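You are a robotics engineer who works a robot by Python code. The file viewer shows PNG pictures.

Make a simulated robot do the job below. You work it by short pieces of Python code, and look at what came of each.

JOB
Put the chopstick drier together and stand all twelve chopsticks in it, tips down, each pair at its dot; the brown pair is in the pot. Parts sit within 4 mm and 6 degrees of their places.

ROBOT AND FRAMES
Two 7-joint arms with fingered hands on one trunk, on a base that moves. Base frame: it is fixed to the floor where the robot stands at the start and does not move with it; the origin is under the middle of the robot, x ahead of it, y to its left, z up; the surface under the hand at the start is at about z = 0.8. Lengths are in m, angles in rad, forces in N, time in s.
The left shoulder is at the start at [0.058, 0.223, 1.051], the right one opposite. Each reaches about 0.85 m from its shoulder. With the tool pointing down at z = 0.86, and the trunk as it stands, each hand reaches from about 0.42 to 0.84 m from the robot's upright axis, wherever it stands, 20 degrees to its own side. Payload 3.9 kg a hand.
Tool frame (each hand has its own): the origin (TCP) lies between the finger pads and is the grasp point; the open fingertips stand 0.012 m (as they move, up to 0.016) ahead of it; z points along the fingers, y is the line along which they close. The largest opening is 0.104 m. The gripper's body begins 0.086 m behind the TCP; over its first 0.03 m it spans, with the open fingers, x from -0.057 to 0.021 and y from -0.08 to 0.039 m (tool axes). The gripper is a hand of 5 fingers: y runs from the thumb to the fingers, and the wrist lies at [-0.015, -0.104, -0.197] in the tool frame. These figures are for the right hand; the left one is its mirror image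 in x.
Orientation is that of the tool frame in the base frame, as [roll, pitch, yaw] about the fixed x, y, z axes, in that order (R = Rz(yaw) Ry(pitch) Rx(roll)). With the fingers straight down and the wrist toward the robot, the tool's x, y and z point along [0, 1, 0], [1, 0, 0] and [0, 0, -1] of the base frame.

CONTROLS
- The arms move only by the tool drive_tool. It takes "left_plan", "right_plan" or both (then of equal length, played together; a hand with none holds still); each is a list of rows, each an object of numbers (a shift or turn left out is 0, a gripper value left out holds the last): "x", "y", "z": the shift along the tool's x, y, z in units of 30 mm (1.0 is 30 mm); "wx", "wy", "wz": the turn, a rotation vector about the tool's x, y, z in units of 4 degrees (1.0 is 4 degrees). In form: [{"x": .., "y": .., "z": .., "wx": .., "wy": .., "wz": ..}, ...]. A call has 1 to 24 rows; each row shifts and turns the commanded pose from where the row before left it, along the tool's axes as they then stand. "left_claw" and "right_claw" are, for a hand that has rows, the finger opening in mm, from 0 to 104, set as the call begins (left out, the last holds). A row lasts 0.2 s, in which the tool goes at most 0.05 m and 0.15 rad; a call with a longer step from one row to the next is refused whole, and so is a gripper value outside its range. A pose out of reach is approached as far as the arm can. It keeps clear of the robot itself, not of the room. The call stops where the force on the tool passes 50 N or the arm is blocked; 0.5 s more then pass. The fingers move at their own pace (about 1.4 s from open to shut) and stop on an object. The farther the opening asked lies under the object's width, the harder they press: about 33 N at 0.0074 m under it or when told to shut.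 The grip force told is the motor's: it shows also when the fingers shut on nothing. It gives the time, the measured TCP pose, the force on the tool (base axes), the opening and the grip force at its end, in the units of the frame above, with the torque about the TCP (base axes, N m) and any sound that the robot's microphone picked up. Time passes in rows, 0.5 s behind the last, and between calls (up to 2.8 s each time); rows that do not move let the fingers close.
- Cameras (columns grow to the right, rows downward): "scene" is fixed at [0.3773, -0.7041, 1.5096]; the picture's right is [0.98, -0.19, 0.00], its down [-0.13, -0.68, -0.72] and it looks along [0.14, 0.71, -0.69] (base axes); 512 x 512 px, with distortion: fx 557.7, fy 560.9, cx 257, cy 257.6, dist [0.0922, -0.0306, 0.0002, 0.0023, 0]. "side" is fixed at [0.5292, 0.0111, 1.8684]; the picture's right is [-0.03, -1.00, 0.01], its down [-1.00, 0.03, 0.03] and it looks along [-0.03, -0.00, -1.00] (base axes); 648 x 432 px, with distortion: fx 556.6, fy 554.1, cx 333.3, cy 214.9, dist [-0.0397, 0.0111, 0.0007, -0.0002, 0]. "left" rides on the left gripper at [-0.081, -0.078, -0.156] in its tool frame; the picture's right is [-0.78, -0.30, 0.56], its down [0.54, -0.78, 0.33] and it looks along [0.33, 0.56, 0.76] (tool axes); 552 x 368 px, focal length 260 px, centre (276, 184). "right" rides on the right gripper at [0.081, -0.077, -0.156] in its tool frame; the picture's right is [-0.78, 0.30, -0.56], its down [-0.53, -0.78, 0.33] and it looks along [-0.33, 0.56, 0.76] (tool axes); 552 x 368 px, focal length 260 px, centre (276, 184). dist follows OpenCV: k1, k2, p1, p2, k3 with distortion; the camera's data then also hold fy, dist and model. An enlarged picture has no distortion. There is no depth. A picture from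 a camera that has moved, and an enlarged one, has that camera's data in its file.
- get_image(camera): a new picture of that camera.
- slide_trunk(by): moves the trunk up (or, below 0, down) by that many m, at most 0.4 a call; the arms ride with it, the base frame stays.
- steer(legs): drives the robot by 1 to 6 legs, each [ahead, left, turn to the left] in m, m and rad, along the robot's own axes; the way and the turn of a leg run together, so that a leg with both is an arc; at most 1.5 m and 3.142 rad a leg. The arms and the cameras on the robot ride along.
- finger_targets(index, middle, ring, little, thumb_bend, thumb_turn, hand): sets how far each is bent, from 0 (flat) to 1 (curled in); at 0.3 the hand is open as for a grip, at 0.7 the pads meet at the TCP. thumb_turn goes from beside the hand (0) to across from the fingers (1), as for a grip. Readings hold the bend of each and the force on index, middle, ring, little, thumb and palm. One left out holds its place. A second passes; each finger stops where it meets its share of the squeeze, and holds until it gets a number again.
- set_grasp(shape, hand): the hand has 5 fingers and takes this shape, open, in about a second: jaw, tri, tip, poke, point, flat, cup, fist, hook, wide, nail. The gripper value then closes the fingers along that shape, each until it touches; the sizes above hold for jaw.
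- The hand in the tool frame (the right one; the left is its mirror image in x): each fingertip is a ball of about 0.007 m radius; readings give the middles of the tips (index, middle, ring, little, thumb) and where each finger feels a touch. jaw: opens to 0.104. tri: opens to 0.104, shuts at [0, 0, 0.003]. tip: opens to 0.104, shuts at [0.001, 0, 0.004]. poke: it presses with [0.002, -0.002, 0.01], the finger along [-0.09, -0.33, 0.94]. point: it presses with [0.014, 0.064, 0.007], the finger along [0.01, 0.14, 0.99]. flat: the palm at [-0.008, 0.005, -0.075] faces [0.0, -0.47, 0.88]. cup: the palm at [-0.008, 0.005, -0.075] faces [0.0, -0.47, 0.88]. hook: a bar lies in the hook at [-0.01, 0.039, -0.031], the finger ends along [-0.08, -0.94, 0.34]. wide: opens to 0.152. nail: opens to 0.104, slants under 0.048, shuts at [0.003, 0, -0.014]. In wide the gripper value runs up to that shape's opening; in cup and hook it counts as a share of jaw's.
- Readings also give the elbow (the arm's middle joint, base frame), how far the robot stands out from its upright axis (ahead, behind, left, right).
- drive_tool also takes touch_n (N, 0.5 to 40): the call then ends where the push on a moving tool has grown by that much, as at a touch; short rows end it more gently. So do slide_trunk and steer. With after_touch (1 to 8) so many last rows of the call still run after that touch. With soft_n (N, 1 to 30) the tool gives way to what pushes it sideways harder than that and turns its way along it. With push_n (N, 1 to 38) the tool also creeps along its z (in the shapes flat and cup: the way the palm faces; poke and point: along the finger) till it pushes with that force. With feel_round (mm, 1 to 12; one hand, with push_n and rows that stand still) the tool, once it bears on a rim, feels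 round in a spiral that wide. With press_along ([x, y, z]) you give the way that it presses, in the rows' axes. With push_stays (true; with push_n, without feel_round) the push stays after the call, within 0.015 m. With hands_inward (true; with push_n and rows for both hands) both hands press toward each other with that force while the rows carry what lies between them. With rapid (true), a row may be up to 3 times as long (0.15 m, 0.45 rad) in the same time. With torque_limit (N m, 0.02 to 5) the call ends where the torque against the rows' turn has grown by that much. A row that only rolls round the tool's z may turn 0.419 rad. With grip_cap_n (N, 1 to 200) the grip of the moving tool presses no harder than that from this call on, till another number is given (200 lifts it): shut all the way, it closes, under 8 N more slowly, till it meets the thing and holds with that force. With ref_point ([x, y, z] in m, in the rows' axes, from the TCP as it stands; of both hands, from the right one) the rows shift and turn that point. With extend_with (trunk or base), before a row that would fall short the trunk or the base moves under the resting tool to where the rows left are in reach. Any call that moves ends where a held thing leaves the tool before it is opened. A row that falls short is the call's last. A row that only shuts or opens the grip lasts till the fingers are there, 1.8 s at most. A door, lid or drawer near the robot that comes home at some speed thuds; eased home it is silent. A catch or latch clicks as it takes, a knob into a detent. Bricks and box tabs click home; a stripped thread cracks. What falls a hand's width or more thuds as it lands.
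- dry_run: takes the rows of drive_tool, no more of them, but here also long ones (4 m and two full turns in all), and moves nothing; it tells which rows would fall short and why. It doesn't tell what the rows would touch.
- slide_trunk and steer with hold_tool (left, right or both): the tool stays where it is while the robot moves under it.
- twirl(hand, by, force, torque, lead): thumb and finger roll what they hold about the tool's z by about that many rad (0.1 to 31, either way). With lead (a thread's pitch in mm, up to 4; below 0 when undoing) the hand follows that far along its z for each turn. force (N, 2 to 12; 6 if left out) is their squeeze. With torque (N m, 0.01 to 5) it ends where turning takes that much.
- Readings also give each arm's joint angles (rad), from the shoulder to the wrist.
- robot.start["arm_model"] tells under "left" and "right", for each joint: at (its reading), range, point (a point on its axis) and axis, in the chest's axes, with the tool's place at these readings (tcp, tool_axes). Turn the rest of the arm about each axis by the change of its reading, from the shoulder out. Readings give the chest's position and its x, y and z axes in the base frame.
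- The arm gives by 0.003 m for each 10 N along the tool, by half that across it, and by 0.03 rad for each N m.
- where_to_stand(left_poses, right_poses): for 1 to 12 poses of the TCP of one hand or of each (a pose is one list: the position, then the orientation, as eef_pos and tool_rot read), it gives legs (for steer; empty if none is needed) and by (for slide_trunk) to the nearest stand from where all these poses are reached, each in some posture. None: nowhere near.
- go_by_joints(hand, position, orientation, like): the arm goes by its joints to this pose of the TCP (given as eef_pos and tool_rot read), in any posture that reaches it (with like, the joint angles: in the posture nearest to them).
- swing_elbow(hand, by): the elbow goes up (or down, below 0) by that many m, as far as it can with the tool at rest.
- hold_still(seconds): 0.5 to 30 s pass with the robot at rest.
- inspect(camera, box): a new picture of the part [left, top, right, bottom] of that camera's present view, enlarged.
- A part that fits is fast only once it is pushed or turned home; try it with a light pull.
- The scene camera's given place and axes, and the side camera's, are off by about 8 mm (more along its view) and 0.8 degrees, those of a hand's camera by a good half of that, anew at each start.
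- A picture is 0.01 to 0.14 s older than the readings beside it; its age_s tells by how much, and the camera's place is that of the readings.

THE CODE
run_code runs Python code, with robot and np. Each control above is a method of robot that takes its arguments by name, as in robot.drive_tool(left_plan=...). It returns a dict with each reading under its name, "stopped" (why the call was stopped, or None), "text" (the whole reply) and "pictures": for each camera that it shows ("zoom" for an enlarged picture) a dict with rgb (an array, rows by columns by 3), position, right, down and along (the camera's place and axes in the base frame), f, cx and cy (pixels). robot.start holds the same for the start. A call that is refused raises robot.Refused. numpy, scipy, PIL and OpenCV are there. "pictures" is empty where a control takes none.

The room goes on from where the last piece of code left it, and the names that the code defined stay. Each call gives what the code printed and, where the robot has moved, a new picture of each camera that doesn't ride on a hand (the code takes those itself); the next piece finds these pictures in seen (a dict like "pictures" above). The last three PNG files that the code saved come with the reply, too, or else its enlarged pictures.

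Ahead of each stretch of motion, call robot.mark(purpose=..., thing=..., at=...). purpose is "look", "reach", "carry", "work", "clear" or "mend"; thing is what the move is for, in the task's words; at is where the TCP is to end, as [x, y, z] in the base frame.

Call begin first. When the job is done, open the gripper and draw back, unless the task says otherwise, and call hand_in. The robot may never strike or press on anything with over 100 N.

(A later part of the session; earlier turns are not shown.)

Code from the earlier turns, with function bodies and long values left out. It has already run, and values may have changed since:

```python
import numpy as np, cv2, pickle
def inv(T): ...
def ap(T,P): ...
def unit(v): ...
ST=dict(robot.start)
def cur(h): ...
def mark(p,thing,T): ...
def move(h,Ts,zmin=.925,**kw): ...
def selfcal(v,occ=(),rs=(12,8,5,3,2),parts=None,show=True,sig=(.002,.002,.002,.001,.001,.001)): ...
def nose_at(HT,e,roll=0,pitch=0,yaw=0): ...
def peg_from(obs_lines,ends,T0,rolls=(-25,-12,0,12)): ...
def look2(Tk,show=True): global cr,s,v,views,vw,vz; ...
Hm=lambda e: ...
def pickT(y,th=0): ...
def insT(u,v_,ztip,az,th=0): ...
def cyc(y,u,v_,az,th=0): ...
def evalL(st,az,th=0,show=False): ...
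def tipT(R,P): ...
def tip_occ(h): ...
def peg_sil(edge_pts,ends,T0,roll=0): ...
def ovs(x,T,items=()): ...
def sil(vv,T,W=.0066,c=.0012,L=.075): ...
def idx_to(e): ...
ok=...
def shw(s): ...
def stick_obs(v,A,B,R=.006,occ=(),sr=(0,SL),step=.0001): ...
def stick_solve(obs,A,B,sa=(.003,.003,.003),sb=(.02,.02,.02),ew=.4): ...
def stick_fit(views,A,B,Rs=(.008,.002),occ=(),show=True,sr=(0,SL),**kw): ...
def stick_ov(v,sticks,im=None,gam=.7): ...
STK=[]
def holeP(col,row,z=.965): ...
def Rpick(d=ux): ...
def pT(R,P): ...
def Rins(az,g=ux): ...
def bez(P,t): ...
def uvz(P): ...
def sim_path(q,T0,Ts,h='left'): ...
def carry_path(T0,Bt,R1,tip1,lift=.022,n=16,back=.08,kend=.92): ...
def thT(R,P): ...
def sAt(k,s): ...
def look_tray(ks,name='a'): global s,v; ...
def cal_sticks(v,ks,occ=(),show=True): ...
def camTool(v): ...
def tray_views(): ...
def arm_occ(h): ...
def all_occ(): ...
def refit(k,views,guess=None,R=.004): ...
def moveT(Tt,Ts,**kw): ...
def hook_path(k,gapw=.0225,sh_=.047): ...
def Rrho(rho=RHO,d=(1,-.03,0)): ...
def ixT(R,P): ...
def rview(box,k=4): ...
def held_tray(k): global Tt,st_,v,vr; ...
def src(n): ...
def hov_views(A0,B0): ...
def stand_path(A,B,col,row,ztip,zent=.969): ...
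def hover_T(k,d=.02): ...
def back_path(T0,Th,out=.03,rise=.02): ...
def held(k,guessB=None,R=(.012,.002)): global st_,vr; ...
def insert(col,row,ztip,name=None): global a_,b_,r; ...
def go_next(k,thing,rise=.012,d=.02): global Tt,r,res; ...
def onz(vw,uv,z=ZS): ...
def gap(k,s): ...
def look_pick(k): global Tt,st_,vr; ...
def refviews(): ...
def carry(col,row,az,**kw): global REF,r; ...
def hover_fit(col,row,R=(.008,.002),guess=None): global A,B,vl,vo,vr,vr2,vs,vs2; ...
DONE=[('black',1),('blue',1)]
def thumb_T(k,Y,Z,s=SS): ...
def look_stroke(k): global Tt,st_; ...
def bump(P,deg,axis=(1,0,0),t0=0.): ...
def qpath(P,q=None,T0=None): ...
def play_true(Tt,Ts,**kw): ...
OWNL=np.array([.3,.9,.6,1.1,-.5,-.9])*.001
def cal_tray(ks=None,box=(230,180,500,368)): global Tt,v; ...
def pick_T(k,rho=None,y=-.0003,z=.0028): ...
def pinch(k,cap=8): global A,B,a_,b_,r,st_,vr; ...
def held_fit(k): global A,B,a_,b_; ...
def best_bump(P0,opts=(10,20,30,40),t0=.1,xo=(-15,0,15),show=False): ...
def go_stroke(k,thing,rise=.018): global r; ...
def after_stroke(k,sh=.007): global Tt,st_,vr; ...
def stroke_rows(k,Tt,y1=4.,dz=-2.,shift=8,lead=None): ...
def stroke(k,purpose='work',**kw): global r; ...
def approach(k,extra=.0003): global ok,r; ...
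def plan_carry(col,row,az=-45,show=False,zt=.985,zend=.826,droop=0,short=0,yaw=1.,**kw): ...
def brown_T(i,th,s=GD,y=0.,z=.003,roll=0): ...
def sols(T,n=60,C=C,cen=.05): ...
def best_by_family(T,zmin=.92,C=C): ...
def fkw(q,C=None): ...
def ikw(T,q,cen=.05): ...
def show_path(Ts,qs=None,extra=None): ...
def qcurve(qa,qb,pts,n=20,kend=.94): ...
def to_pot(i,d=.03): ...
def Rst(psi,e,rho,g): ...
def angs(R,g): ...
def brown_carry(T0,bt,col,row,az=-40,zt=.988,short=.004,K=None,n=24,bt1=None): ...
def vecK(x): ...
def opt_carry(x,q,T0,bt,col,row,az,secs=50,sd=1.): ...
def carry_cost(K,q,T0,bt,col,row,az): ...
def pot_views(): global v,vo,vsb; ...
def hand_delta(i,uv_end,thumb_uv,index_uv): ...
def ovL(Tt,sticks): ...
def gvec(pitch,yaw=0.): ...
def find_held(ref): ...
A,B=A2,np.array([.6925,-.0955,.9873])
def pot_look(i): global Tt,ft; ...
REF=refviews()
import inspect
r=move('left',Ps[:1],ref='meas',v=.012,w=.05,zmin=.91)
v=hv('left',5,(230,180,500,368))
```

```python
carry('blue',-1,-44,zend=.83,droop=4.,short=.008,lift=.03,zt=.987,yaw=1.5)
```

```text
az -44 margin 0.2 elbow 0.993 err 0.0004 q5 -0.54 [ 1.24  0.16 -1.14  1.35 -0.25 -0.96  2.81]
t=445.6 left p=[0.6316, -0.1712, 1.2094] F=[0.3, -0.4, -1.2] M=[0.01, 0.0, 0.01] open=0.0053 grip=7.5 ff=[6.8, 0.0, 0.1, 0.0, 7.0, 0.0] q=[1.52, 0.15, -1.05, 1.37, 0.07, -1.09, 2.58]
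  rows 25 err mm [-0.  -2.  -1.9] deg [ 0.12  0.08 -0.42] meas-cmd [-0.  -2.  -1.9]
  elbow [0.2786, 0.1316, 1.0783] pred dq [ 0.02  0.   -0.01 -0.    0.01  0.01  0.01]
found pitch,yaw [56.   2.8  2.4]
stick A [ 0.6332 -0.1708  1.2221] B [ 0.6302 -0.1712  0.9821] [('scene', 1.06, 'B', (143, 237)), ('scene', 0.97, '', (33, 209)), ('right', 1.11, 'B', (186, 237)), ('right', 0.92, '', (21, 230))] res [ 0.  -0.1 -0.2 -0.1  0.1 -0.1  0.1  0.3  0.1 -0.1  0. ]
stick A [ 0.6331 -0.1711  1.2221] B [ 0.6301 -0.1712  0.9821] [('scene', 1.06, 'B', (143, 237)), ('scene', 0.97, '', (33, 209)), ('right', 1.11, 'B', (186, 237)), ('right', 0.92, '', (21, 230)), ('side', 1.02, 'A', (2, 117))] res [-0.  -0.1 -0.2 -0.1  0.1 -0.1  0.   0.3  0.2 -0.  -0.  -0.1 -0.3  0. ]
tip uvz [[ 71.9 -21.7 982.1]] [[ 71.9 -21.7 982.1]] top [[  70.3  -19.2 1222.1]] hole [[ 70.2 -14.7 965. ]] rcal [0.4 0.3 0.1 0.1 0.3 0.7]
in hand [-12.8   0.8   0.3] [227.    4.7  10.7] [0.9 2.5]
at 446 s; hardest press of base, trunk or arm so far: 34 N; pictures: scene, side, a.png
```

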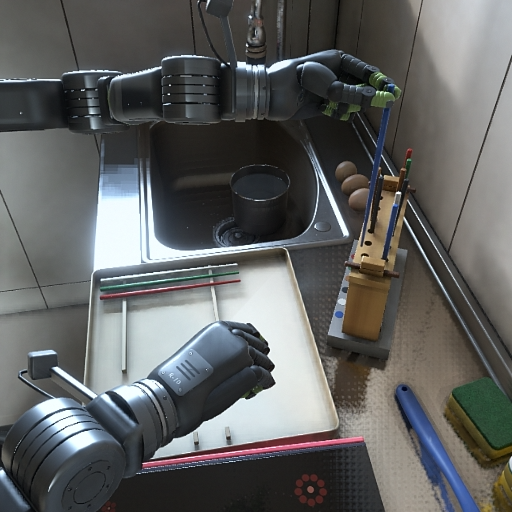

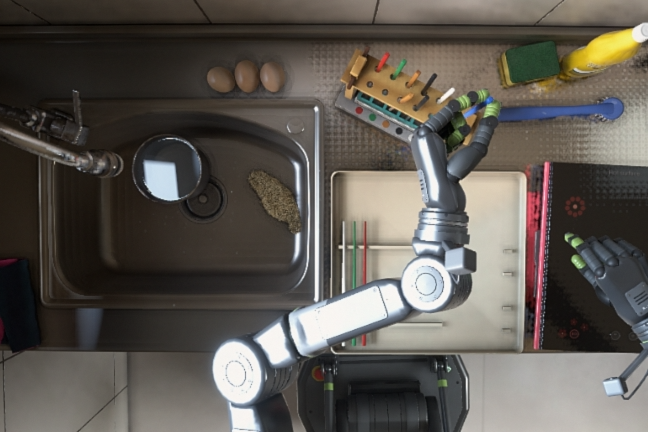

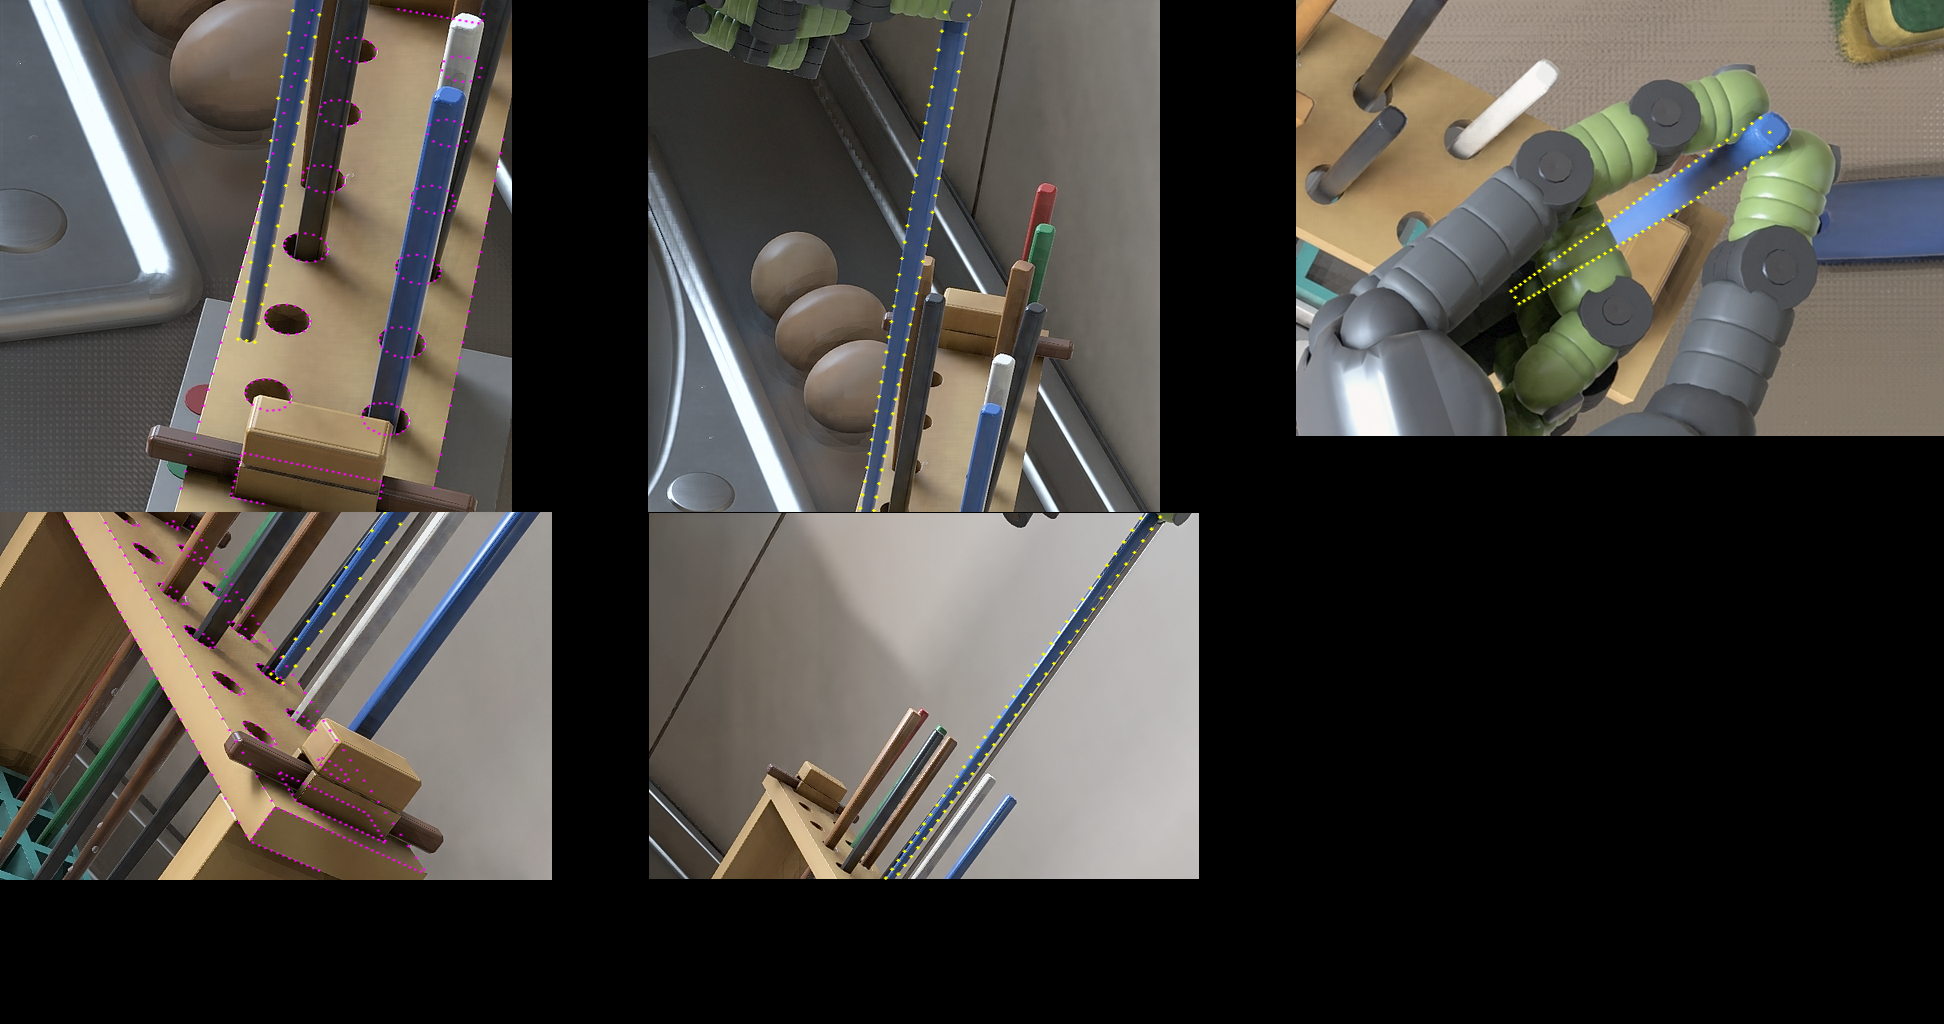

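```python
insert('blue',-1,.832)
```

```text
turn deg 1.9 shift mm [ 7.  -1.8]
(np.float64(0.17), np.float64(0.991), np.float64(0.0012))
t=452.1 left p=[0.6346, -0.1713, 1.0583] F=[-1.0, 0.5, 0.5] M=[0.02, 0.0, 0.01] open=0.0053 grip=8.2 ff=[6.9, 0.1, 0.1, 0.0, 6.9, 0.1] q=[1.24, 0.18, -1.14, 1.38, -0.29, -0.95, 2.82]
  rows 16 err mm [ 0.6  1.  -0.9] deg [0.28 0.08 0.1 ] meas-cmd [ 0.4 -0.7 -2.8]
  elbow [0.258, 0.143, 0.9883] pred dq [-0.01 -0.    0.01 -0.   -0.    0.   -0.01]
[[69.1, -16.8, 1071.1], [68.0, -12.7, 831.1]]
at 452 s; hardest press of base, trunk or arm so far: 34 N; pictures: scene, side, a.png
```

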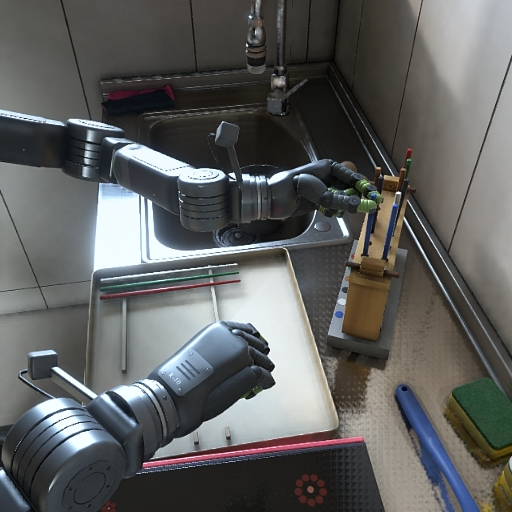

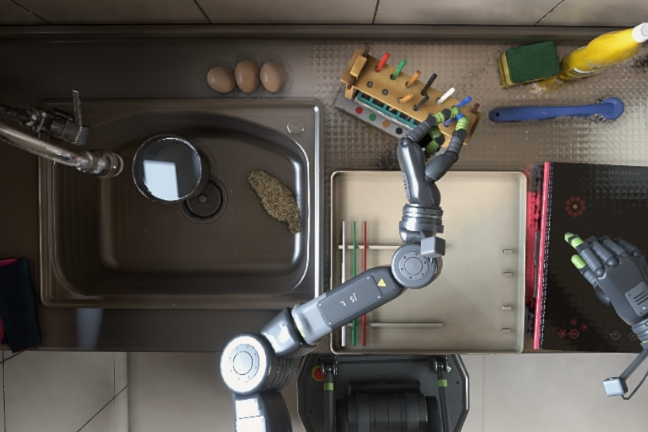

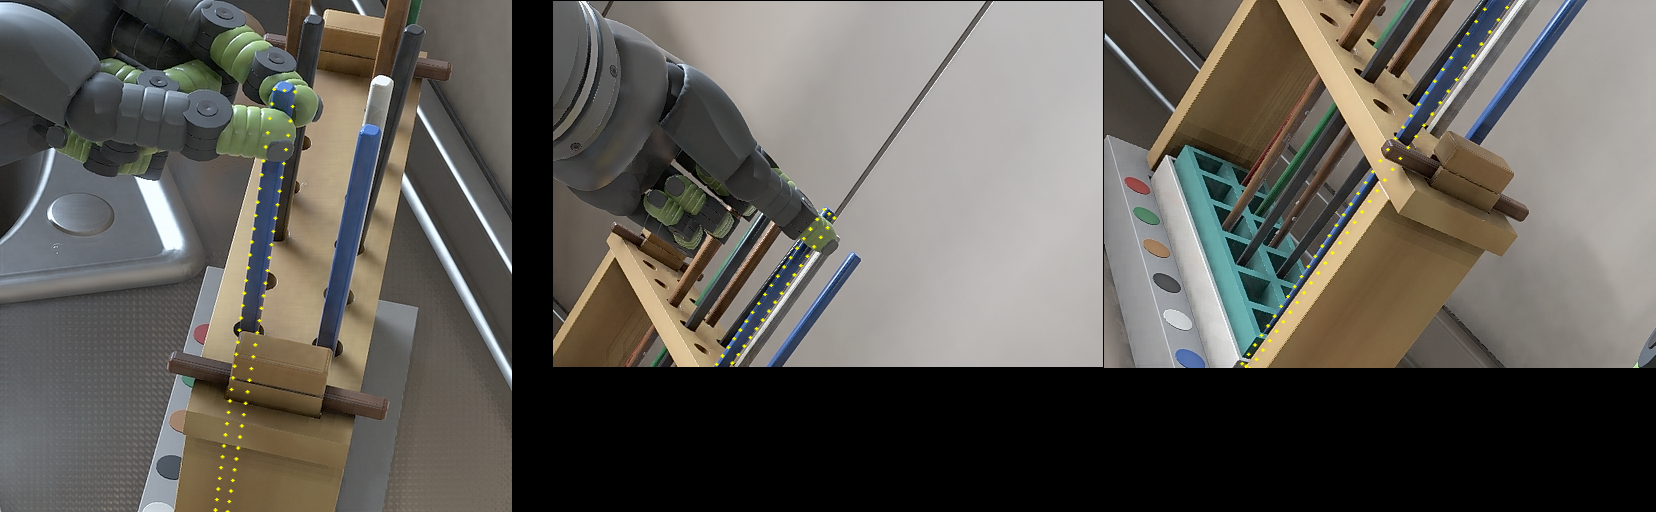

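```python
DONE.append(('blue',-1))
go_stroke(2,'blue chopstick',rise=.01)
```

```text
bump 30 15 margin 0.18 elbow 0.988 q5 -0.51 [ 1.99  0.53 -2.14  2.03  1.77 -0.77 -0.27]
t=453.4 left p=[0.6346, -0.1714, 1.0583] F=[-0.8, -1.1, 0.1] M=[-0.01, 0.02, 0.0] open=0.011 grip=0.1 ff=[0.0, 0.1, 0.0, 0.0, 0.0, 0.0] q=[1.24, 0.18, -1.14, 1.38, -0.29, -0.95, 2.82]
t=460.1 left p=[0.2895, -0.0442, 0.8412] F=[0.1, 0.3, -1.0] M=[0.01, 0.01, 0.01] open=0.0114 grip=0.1 ff=[0.1, 0.0, 0.0, 0.0, 0.1, 0.0] q=[1.87, 0.58, -2.0, 2.02, 1.68, -0.89, -0.25]
  rows 28 err mm [-0.2  0.8 -1.1] deg [ 0.19 -0.24 -0.15] meas-cmd [-0.2  0.8 -1.1]
  elbow [0.2371, 0.2703, 1.1694] pred dq [-0.13  0.05  0.14 -0.01 -0.1  -0.12  0.02]
cal [ 0.2  0.2  0.1  0.2 -0.7 -1.7] [0.94, 1.07, 1.09] [ 0.1  0.1 -0.   0.3 -0.   0.  -0.4 -0.4  0. ]
true-reading mm [-0.53 -0.36 -1.76]
cal [ 0.2  0.2  0.1  0.2 -0.7 -1.7] [0.94, 1.07, 1.09] [ 0.1  0.1 -0.   0.3 -0.   0.  -0.4 -0.3  0. ]
true-reading mm [-0.53 -0.36 -1.75]
thumb off target [-0.7 -0.6 15.5] [[-1.4, 12.1, 4.4], [-1.1, -13.6, 2.8]]
at 460 s; hardest press of base, trunk or arm so far: 34 N; pictures: scene, side, a.png, b.png
```

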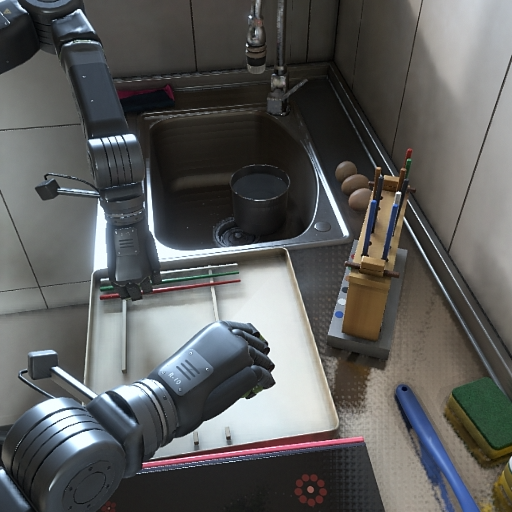

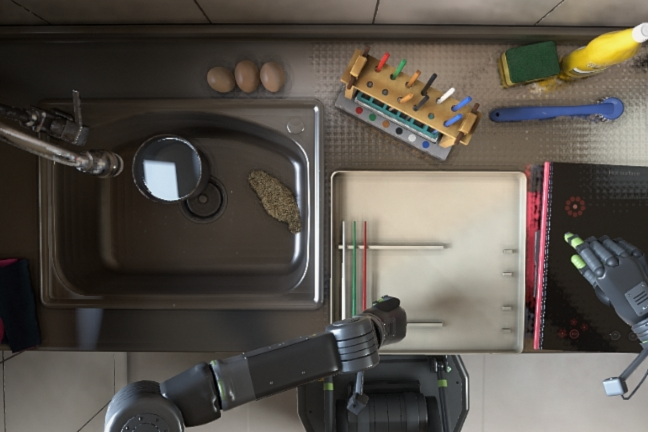

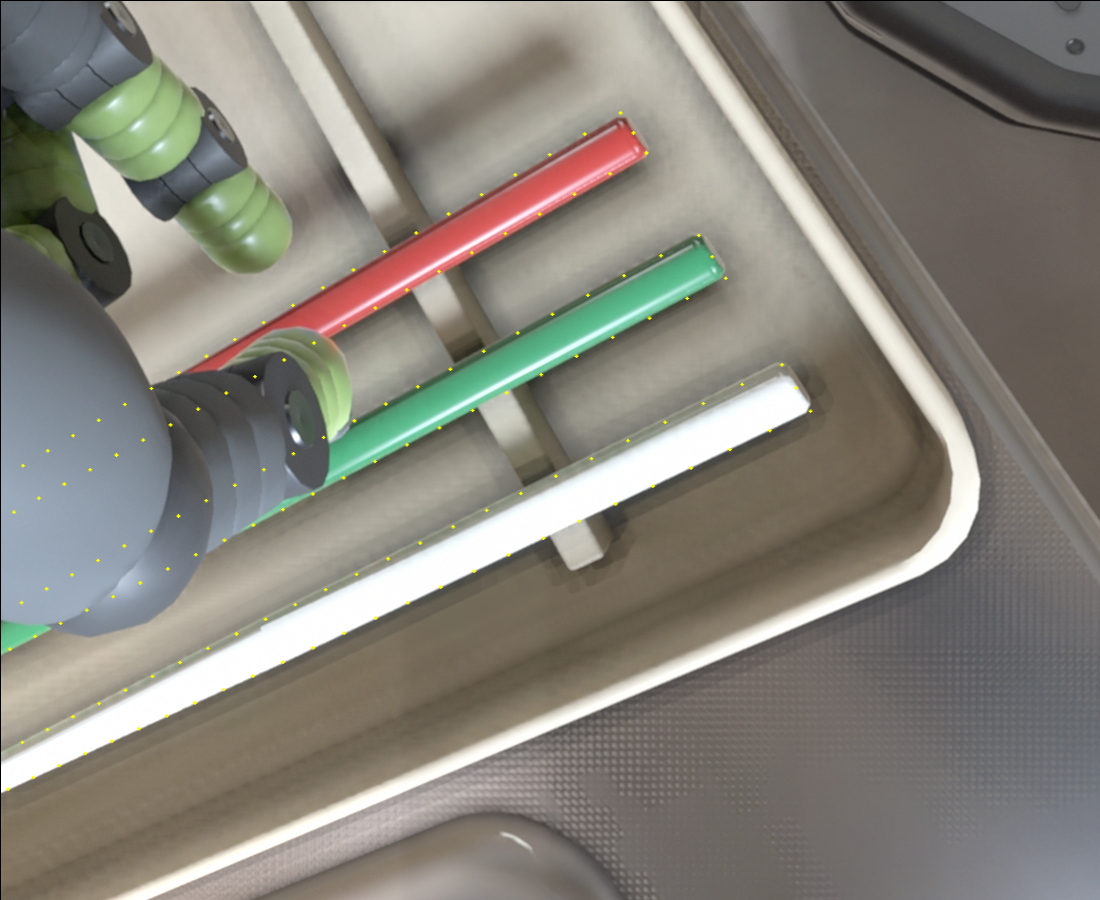

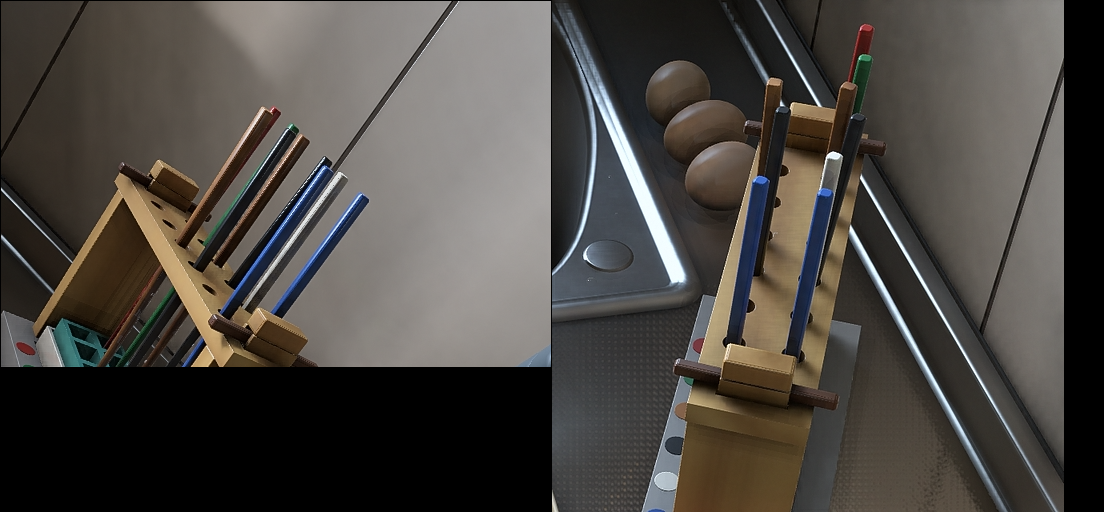

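```python
import copy
REFT=v; REFT_own=v.own.copy()
stroke(2,y1=3.,dz=-1.8,shift=10)
REFT2=v
```

```text
t=463.6 left p=[0.2471, -0.0549, 0.8345] F=[0.1, -0.6, 0.8] M=[-0.01, -0.01, 0.05] open=0.0114 grip=0.1 ff=[0.0, 0.1, 0.0, 0.1, 0.1, 0.1] q=[1.89, 0.57, -2.03, 2.16, 1.57, -0.86, -0.06]
cal [ 0.4  0.2  0.3  0.3 -0.6 -0.2] [0.98, 1.06] [ 0.1  0.1  0.4  0.  -0.2 -0.1]
true-reading mm [ 0.29 -0.14 -0.72]
cal [ 0.4  0.2  0.3  0.3 -0.6 -0.2] [0.97, 1.06] [ 0.1  0.1  0.4  0.  -0.2 -0.1]
true-reading mm [ 0.29 -0.14 -0.72]
stick A [ 0.2348 -0.0539  0.8169] B [ 0.4747 -0.0444  0.8172] [('side', 1.04, 'B', (47, 237)), ('right', 1.05, 'B', (200, 237)), ('left', 1.09, 'A', (2, 23))] res [ 0.   0.   0.  -0.1 -0.1  0.1  0.   0.  -0.2  0.1]
moved mm [ -0.  -15.8   0. ] [-0.1  0.8  0.3] gap 28.3 stick in tool [-0.7  3.7 16.5]
end err [ 1.  -0.8  0.1]
at 464 s; hardest press of base, trunk or arm so far: 34 N; pictures: scene, side, a.png
```

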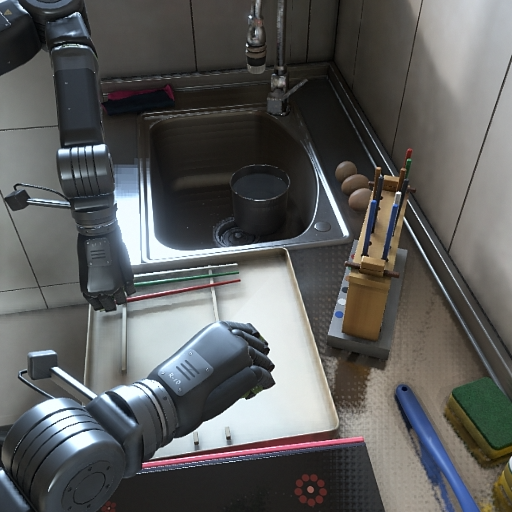

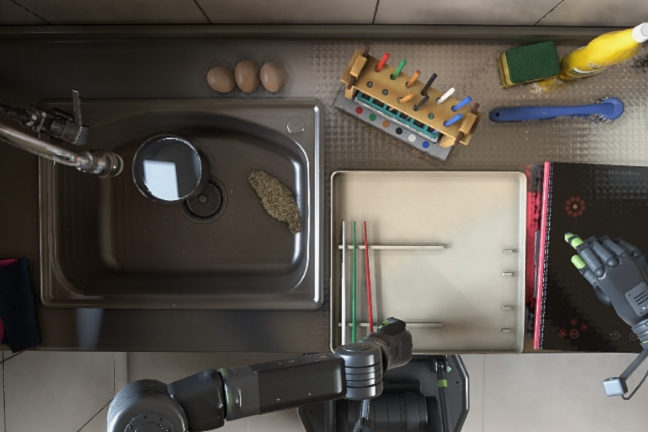

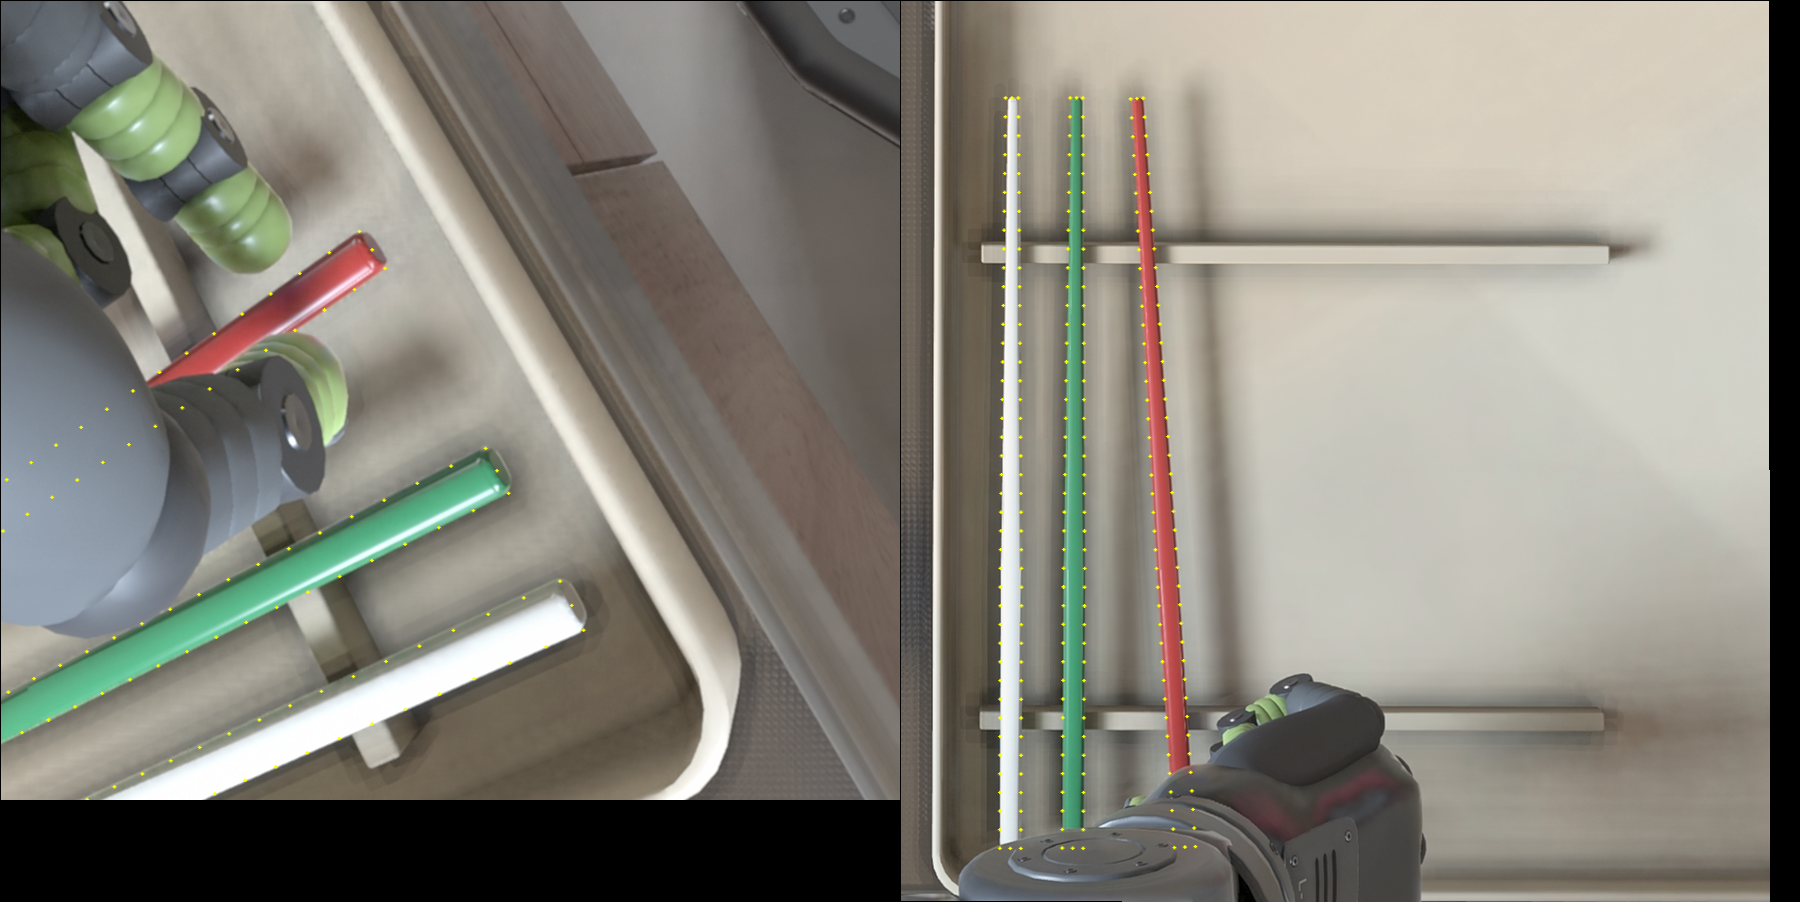

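```python
approach(2)
REFT3=v
if ok: 
    pinch(2,8)
    for az in (-30,-35,-40): plan_carry('red',-1,az,az==-35,zend=.83,droop=4.,short=.008,lift=.03,zt=.987,yaw=1.5)
```

```text
t=465.1 left p=[0.2474, -0.0564, 0.8205] F=[0.3, 0.5, 1.0] M=[0.01, 0.02, -0.03] open=0.0114 grip=0.0 ff=[0.2, 0.1, 0.0, 0.0, 0.0, 0.1] q=[1.85, 0.56, -2.06, 2.15, 1.48, -0.83, 0.05]
  rows 6 err mm [ 0.8 -2.   0.6] deg [-0.02  0.31 -0.1 ] meas-cmd [ 0.9 -2.1 -1.6]
  elbow [0.2383, 0.2618, 1.1604] pred dq [-0.01 -0.   -0.01 -0.01 -0.01  0.01 -0.  ]
cal [ 0.2  0.1 -0.   0.2 -0.6 -0.6] [1.01, 0.95, 1.06] [ 0.1  0.1  0.4 -0.  -0.2 -0.  -0.  -0.  -0.1]
true-reading mm [-1.24  1.5  -2.31]
stick in tool [ 0.7 -1.   1.7] [-0.0014, 0.0121, 0.0044] None
t=466.5 left p=[0.2471, -0.0561, 0.8209] F=[-0.3, 1.0, 1.4] M=[-0.01, 0.01, 0.0] open=0.0042 grip=8.0 ff=[6.9, 0.1, 0.1, 0.0, 6.9, 0.0] q=[1.85, 0.56, -2.06, 2.15, 1.48, -0.83, 0.05]
[-0.0025, 0.0069, 0.0035] [-0.0002, -0.0105, 0.0034] [[-0.0016, 0.0026, 0.0044], None, None, None, [-0.0004, -0.0048, 0.0032]]
cal [ 0.1  0.2 -0.2  0.6 -0.7 -0.4] [1.01, 1.06] [ 0.1  0.1  0.4 -0.1 -0.1 -0.1]
true-reading mm [-1.61  1.54 -2.69]
stick A [ 0.2344 -0.053   0.8177] B [ 0.4742 -0.063   0.818 ] [('side', 1.05, 'B', (53, 237)), ('right', 1.07, 'B', (195, 237))] res [-0.   0.   0.1 -0.1  0.1 -0.1 -0. ]
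in hand: top [-11.   -1.7   1.1] tip [228.1  16.9  -6. ] at x=0 [ 0.  -0.9  0.8] yaw/pitch deg [ 4.4 -1.7]
az -30 margin 0.09 elbow 1.018 err 0.0004 q5 -0.38 [ 1.32  0.25 -1.15  1.17 -0.26 -0.96  2.91]
az -35 margin 0.11 elbow 1.019 err 0.0005 q5 -0.34 [ 1.32  0.29 -1.16  1.19 -0.22 -0.85  2.89]
[ 0.414 -0.064  1.065] [0.543 0.079 0.941] [[-0.106 -0.218  0.941]]
[ 0.454 -0.064  1.097] [0.56  0.077 0.951] [[-0.113 -0.202  0.951]]
[ 0.494 -0.064  1.127] [0.578 0.069 0.961] [[-0.114 -0.182  0.961]]
[ 0.534 -0.065  1.154] [0.596 0.055 0.969] [[-0.11  -0.16   0.969]]
[ 0.572 -0.065  1.177] [0.615 0.036 0.976] [[-0.103 -0.134  0.976]]
[ 0.606 -0.063  1.195] [0.633 0.014 0.982] [[-0.092 -0.108  0.982]]
[ 0.637 -0.058  1.208] [ 0.651 -0.008  0.986] [[-0.081 -0.082  0.986]]
[ 0.663 -0.049  1.216] [ 0.667 -0.028  0.988] [[-0.072 -0.058  0.988]]
[ 0.683 -0.039  1.217] [ 0.683 -0.04   0.988] [[-0.069 -0.038  0.988]]
[ 0.697 -0.045  1.216] [ 0.697 -0.046  0.987] [[-0.07  -0.023  0.987]]
az -40 margin 0.13 elbow 1.022 err 0.0006 q5 -0.28 [ 1.33  0.33 -1.17  1.19 -0.17 -0.74  2.87]
at 466 s; hardest press of base, trunk or arm so far: 34 N; pictures: scene, side, a.png, b.png, c.png
```

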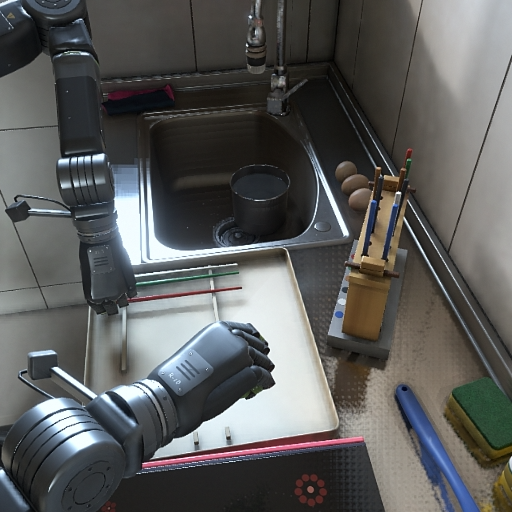

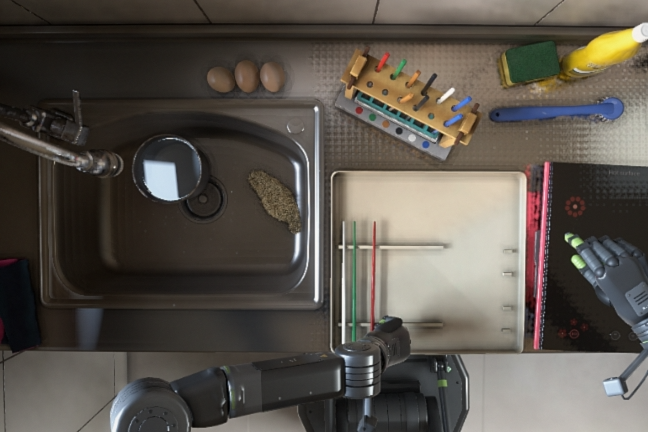

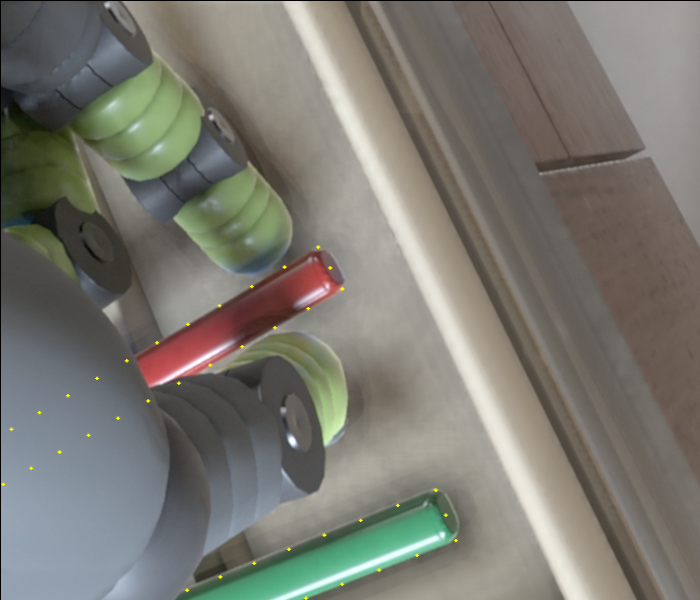

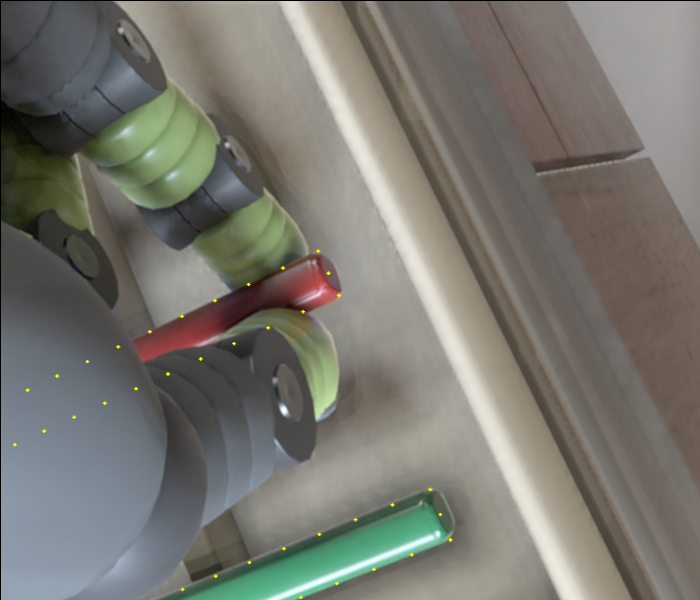

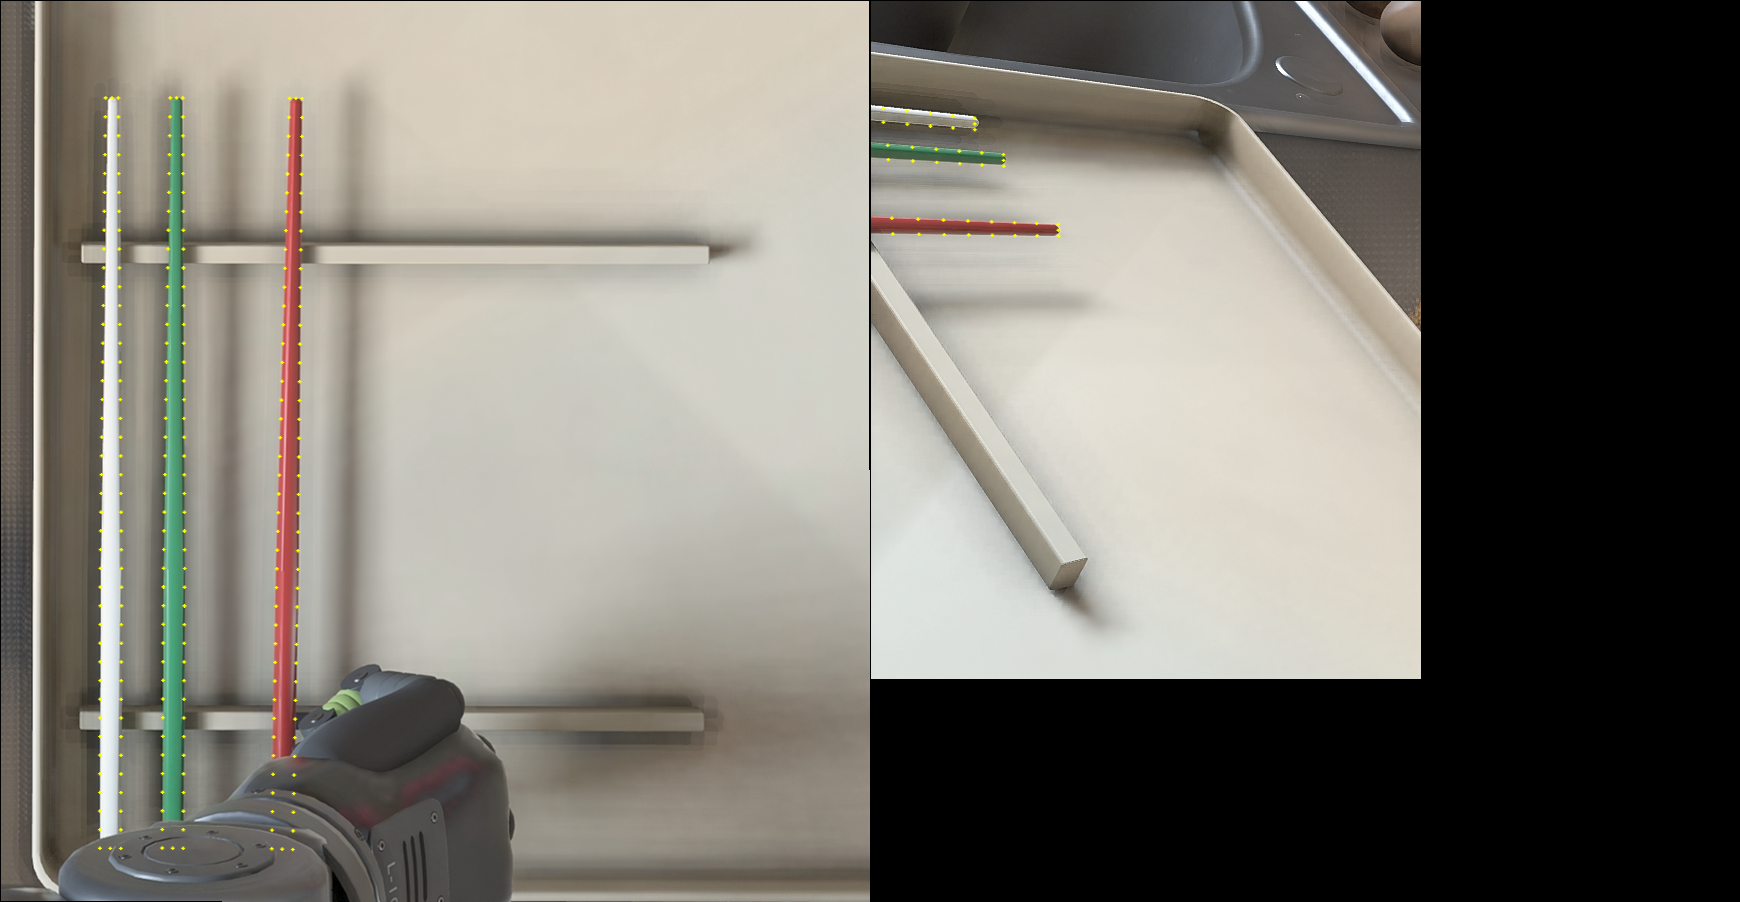

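```python
for az in (-40,-44,-48):
    for yaw in (2.,5.5):
        plan_carry('red',-1,az,False,zend=.835,droop=4.,short=.008,lift=.03,zt=.987,yaw=yaw)
```

```text
az -40 margin 0.13 elbow 1.026 err 0.0006 q5 -0.28 [ 1.34  0.34 -1.18  1.2  -0.14 -0.74  2.87]
az -40 margin 0.08 elbow 1.038 err 0.0006 q5 -0.3 [ 1.38  0.35 -1.23  1.2  -0.06 -0.76  2.92]
az -44 margin 0.15 elbow 1.03 err 0.0011 q5 -0.19 [ 1.35  0.37 -1.19  1.19 -0.1  -0.65  2.85]
az -44 margin 0.09 elbow 1.044 err 0.0008 q5 -0.21 [ 1.4   0.38 -1.26  1.19 -0.01 -0.66  2.91]
az -48 margin 0.0 elbow 1.163 err 0.0447 q5 0.44 [ 1.85  0.25 -2.44  0.88  2.62  0.44  1.29]
az -48 margin 0.0 elbow 1.16 err 0.0506 q5 0.36 [ 1.84  0.25 -2.4   0.84  2.61  0.36  1.33]
at 466 s; hardest press of base, trunk or arm so far: 34 N; pictures: none, as the robot has not moved
```

```python
def carry2(col,row,az,mmin=.07,**kw):
    global r,REF
    P,a2,b2=plan_carry(col,row,az,**kw); o=sim_path(np.array(ST['left_joint angles']),cur('left'),P); print(o[1:]); assert o[1]>mmin and o[3]<.002 and o[0][6]>0
    REF=refviews(); mark('carry',col+' chopstick',P[-1])
    r=move('left',P,blend=.02)
    hover_fit(col,row,R=(.005,.002),guess=find_held(REF))
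    Ti=inv(cur('left')); a2,b2=ap(Ti,A),ap(Ti,B); g=unit(b2-a2); print('in hand',(a2*1000).round(1),(b2*1000).round(1),np.degrees(g[1:]).round(1))
carry2('red',-1,-40,zend=.835,droop=4.,short=.010,lift=.03,zt=.99,yaw=3.5)
```

```text
az -40 margin 0.1 elbow 1.033 err 0.0006 q5 -0.29 [ 1.37  0.34 -1.21  1.2  -0.1  -0.75  2.9 ]
(np.float64(0.3), np.float64(1.118), np.float64(0.0006))
t=472.6 left p=[0.6958, -0.0456, 1.2177] F=[-0.3, -0.5, 0.4] M=[0.03, -0.02, 0.0] open=0.0035 grip=7.9 ff=[6.7, 0.0, 0.0, 0.1, 6.7, 0.0] q=[1.65, 0.36, -1.2, 1.23, 0.27, -0.87, 2.64]
  rows 25 err mm [ 0.5 -1.5 -1.2] deg [-0.01  0.17 -0.05] meas-cmd [ 0.5 -1.5 -1.2]
  elbow [0.2705, 0.2025, 1.1169] pred dq [ 0.01  0.01 -0.01  0.02  0.   -0.01  0.01]
found pitch,yaw [44.8  1.9 -0.8]
stick A [ 0.6978 -0.0454  1.2287] B [ 0.6851 -0.0578  0.9894] [('scene', 0.87, 'B', (153, 237)), ('scene', 0.88, '', (30, 221)), ('right', 1.02, 'B', (186, 237)), ('right', 0.88, 'B', (63, 237))] res [-0.2 -0.2  0.3  0.   0.2 -0.   0.1 -0.2  0.   0.  -0.1 -0. ]
stick A [ 0.6978 -0.0457  1.2289] B [ 0.685  -0.0579  0.9896] [('scene', 0.87, 'B', (153, 237)), ('scene', 0.88, '', (30, 221)), ('right', 1.02, 'B', (186, 237)), ('right', 0.88, 'B', (62, 237)), ('side', 0.82, 'A', (2, 30))] res [-0.2 -0.2  0.3  0.1  0.3  0.1  0.  -0.1  0.1  0.  -0.  -0.1 -0.1 -0.3  0. ]
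tip uvz [[-54.  -27.7 989.4]] [[-53.8 -27.7 989.6]] top [[ -70.7  -22.3 1228.9]] hole [[-69.8 -14.7 965. ]] rcal [-0.1  0.1 -0.2 -0.1  0.1  0.9]
in hand [-11.4   0.6   1.1] [228.5  -1.9   9.3] [-0.6  2. ]
at 473 s; hardest press of base, trunk or arm so far: 34 N; pictures: scene, side, a.png
```

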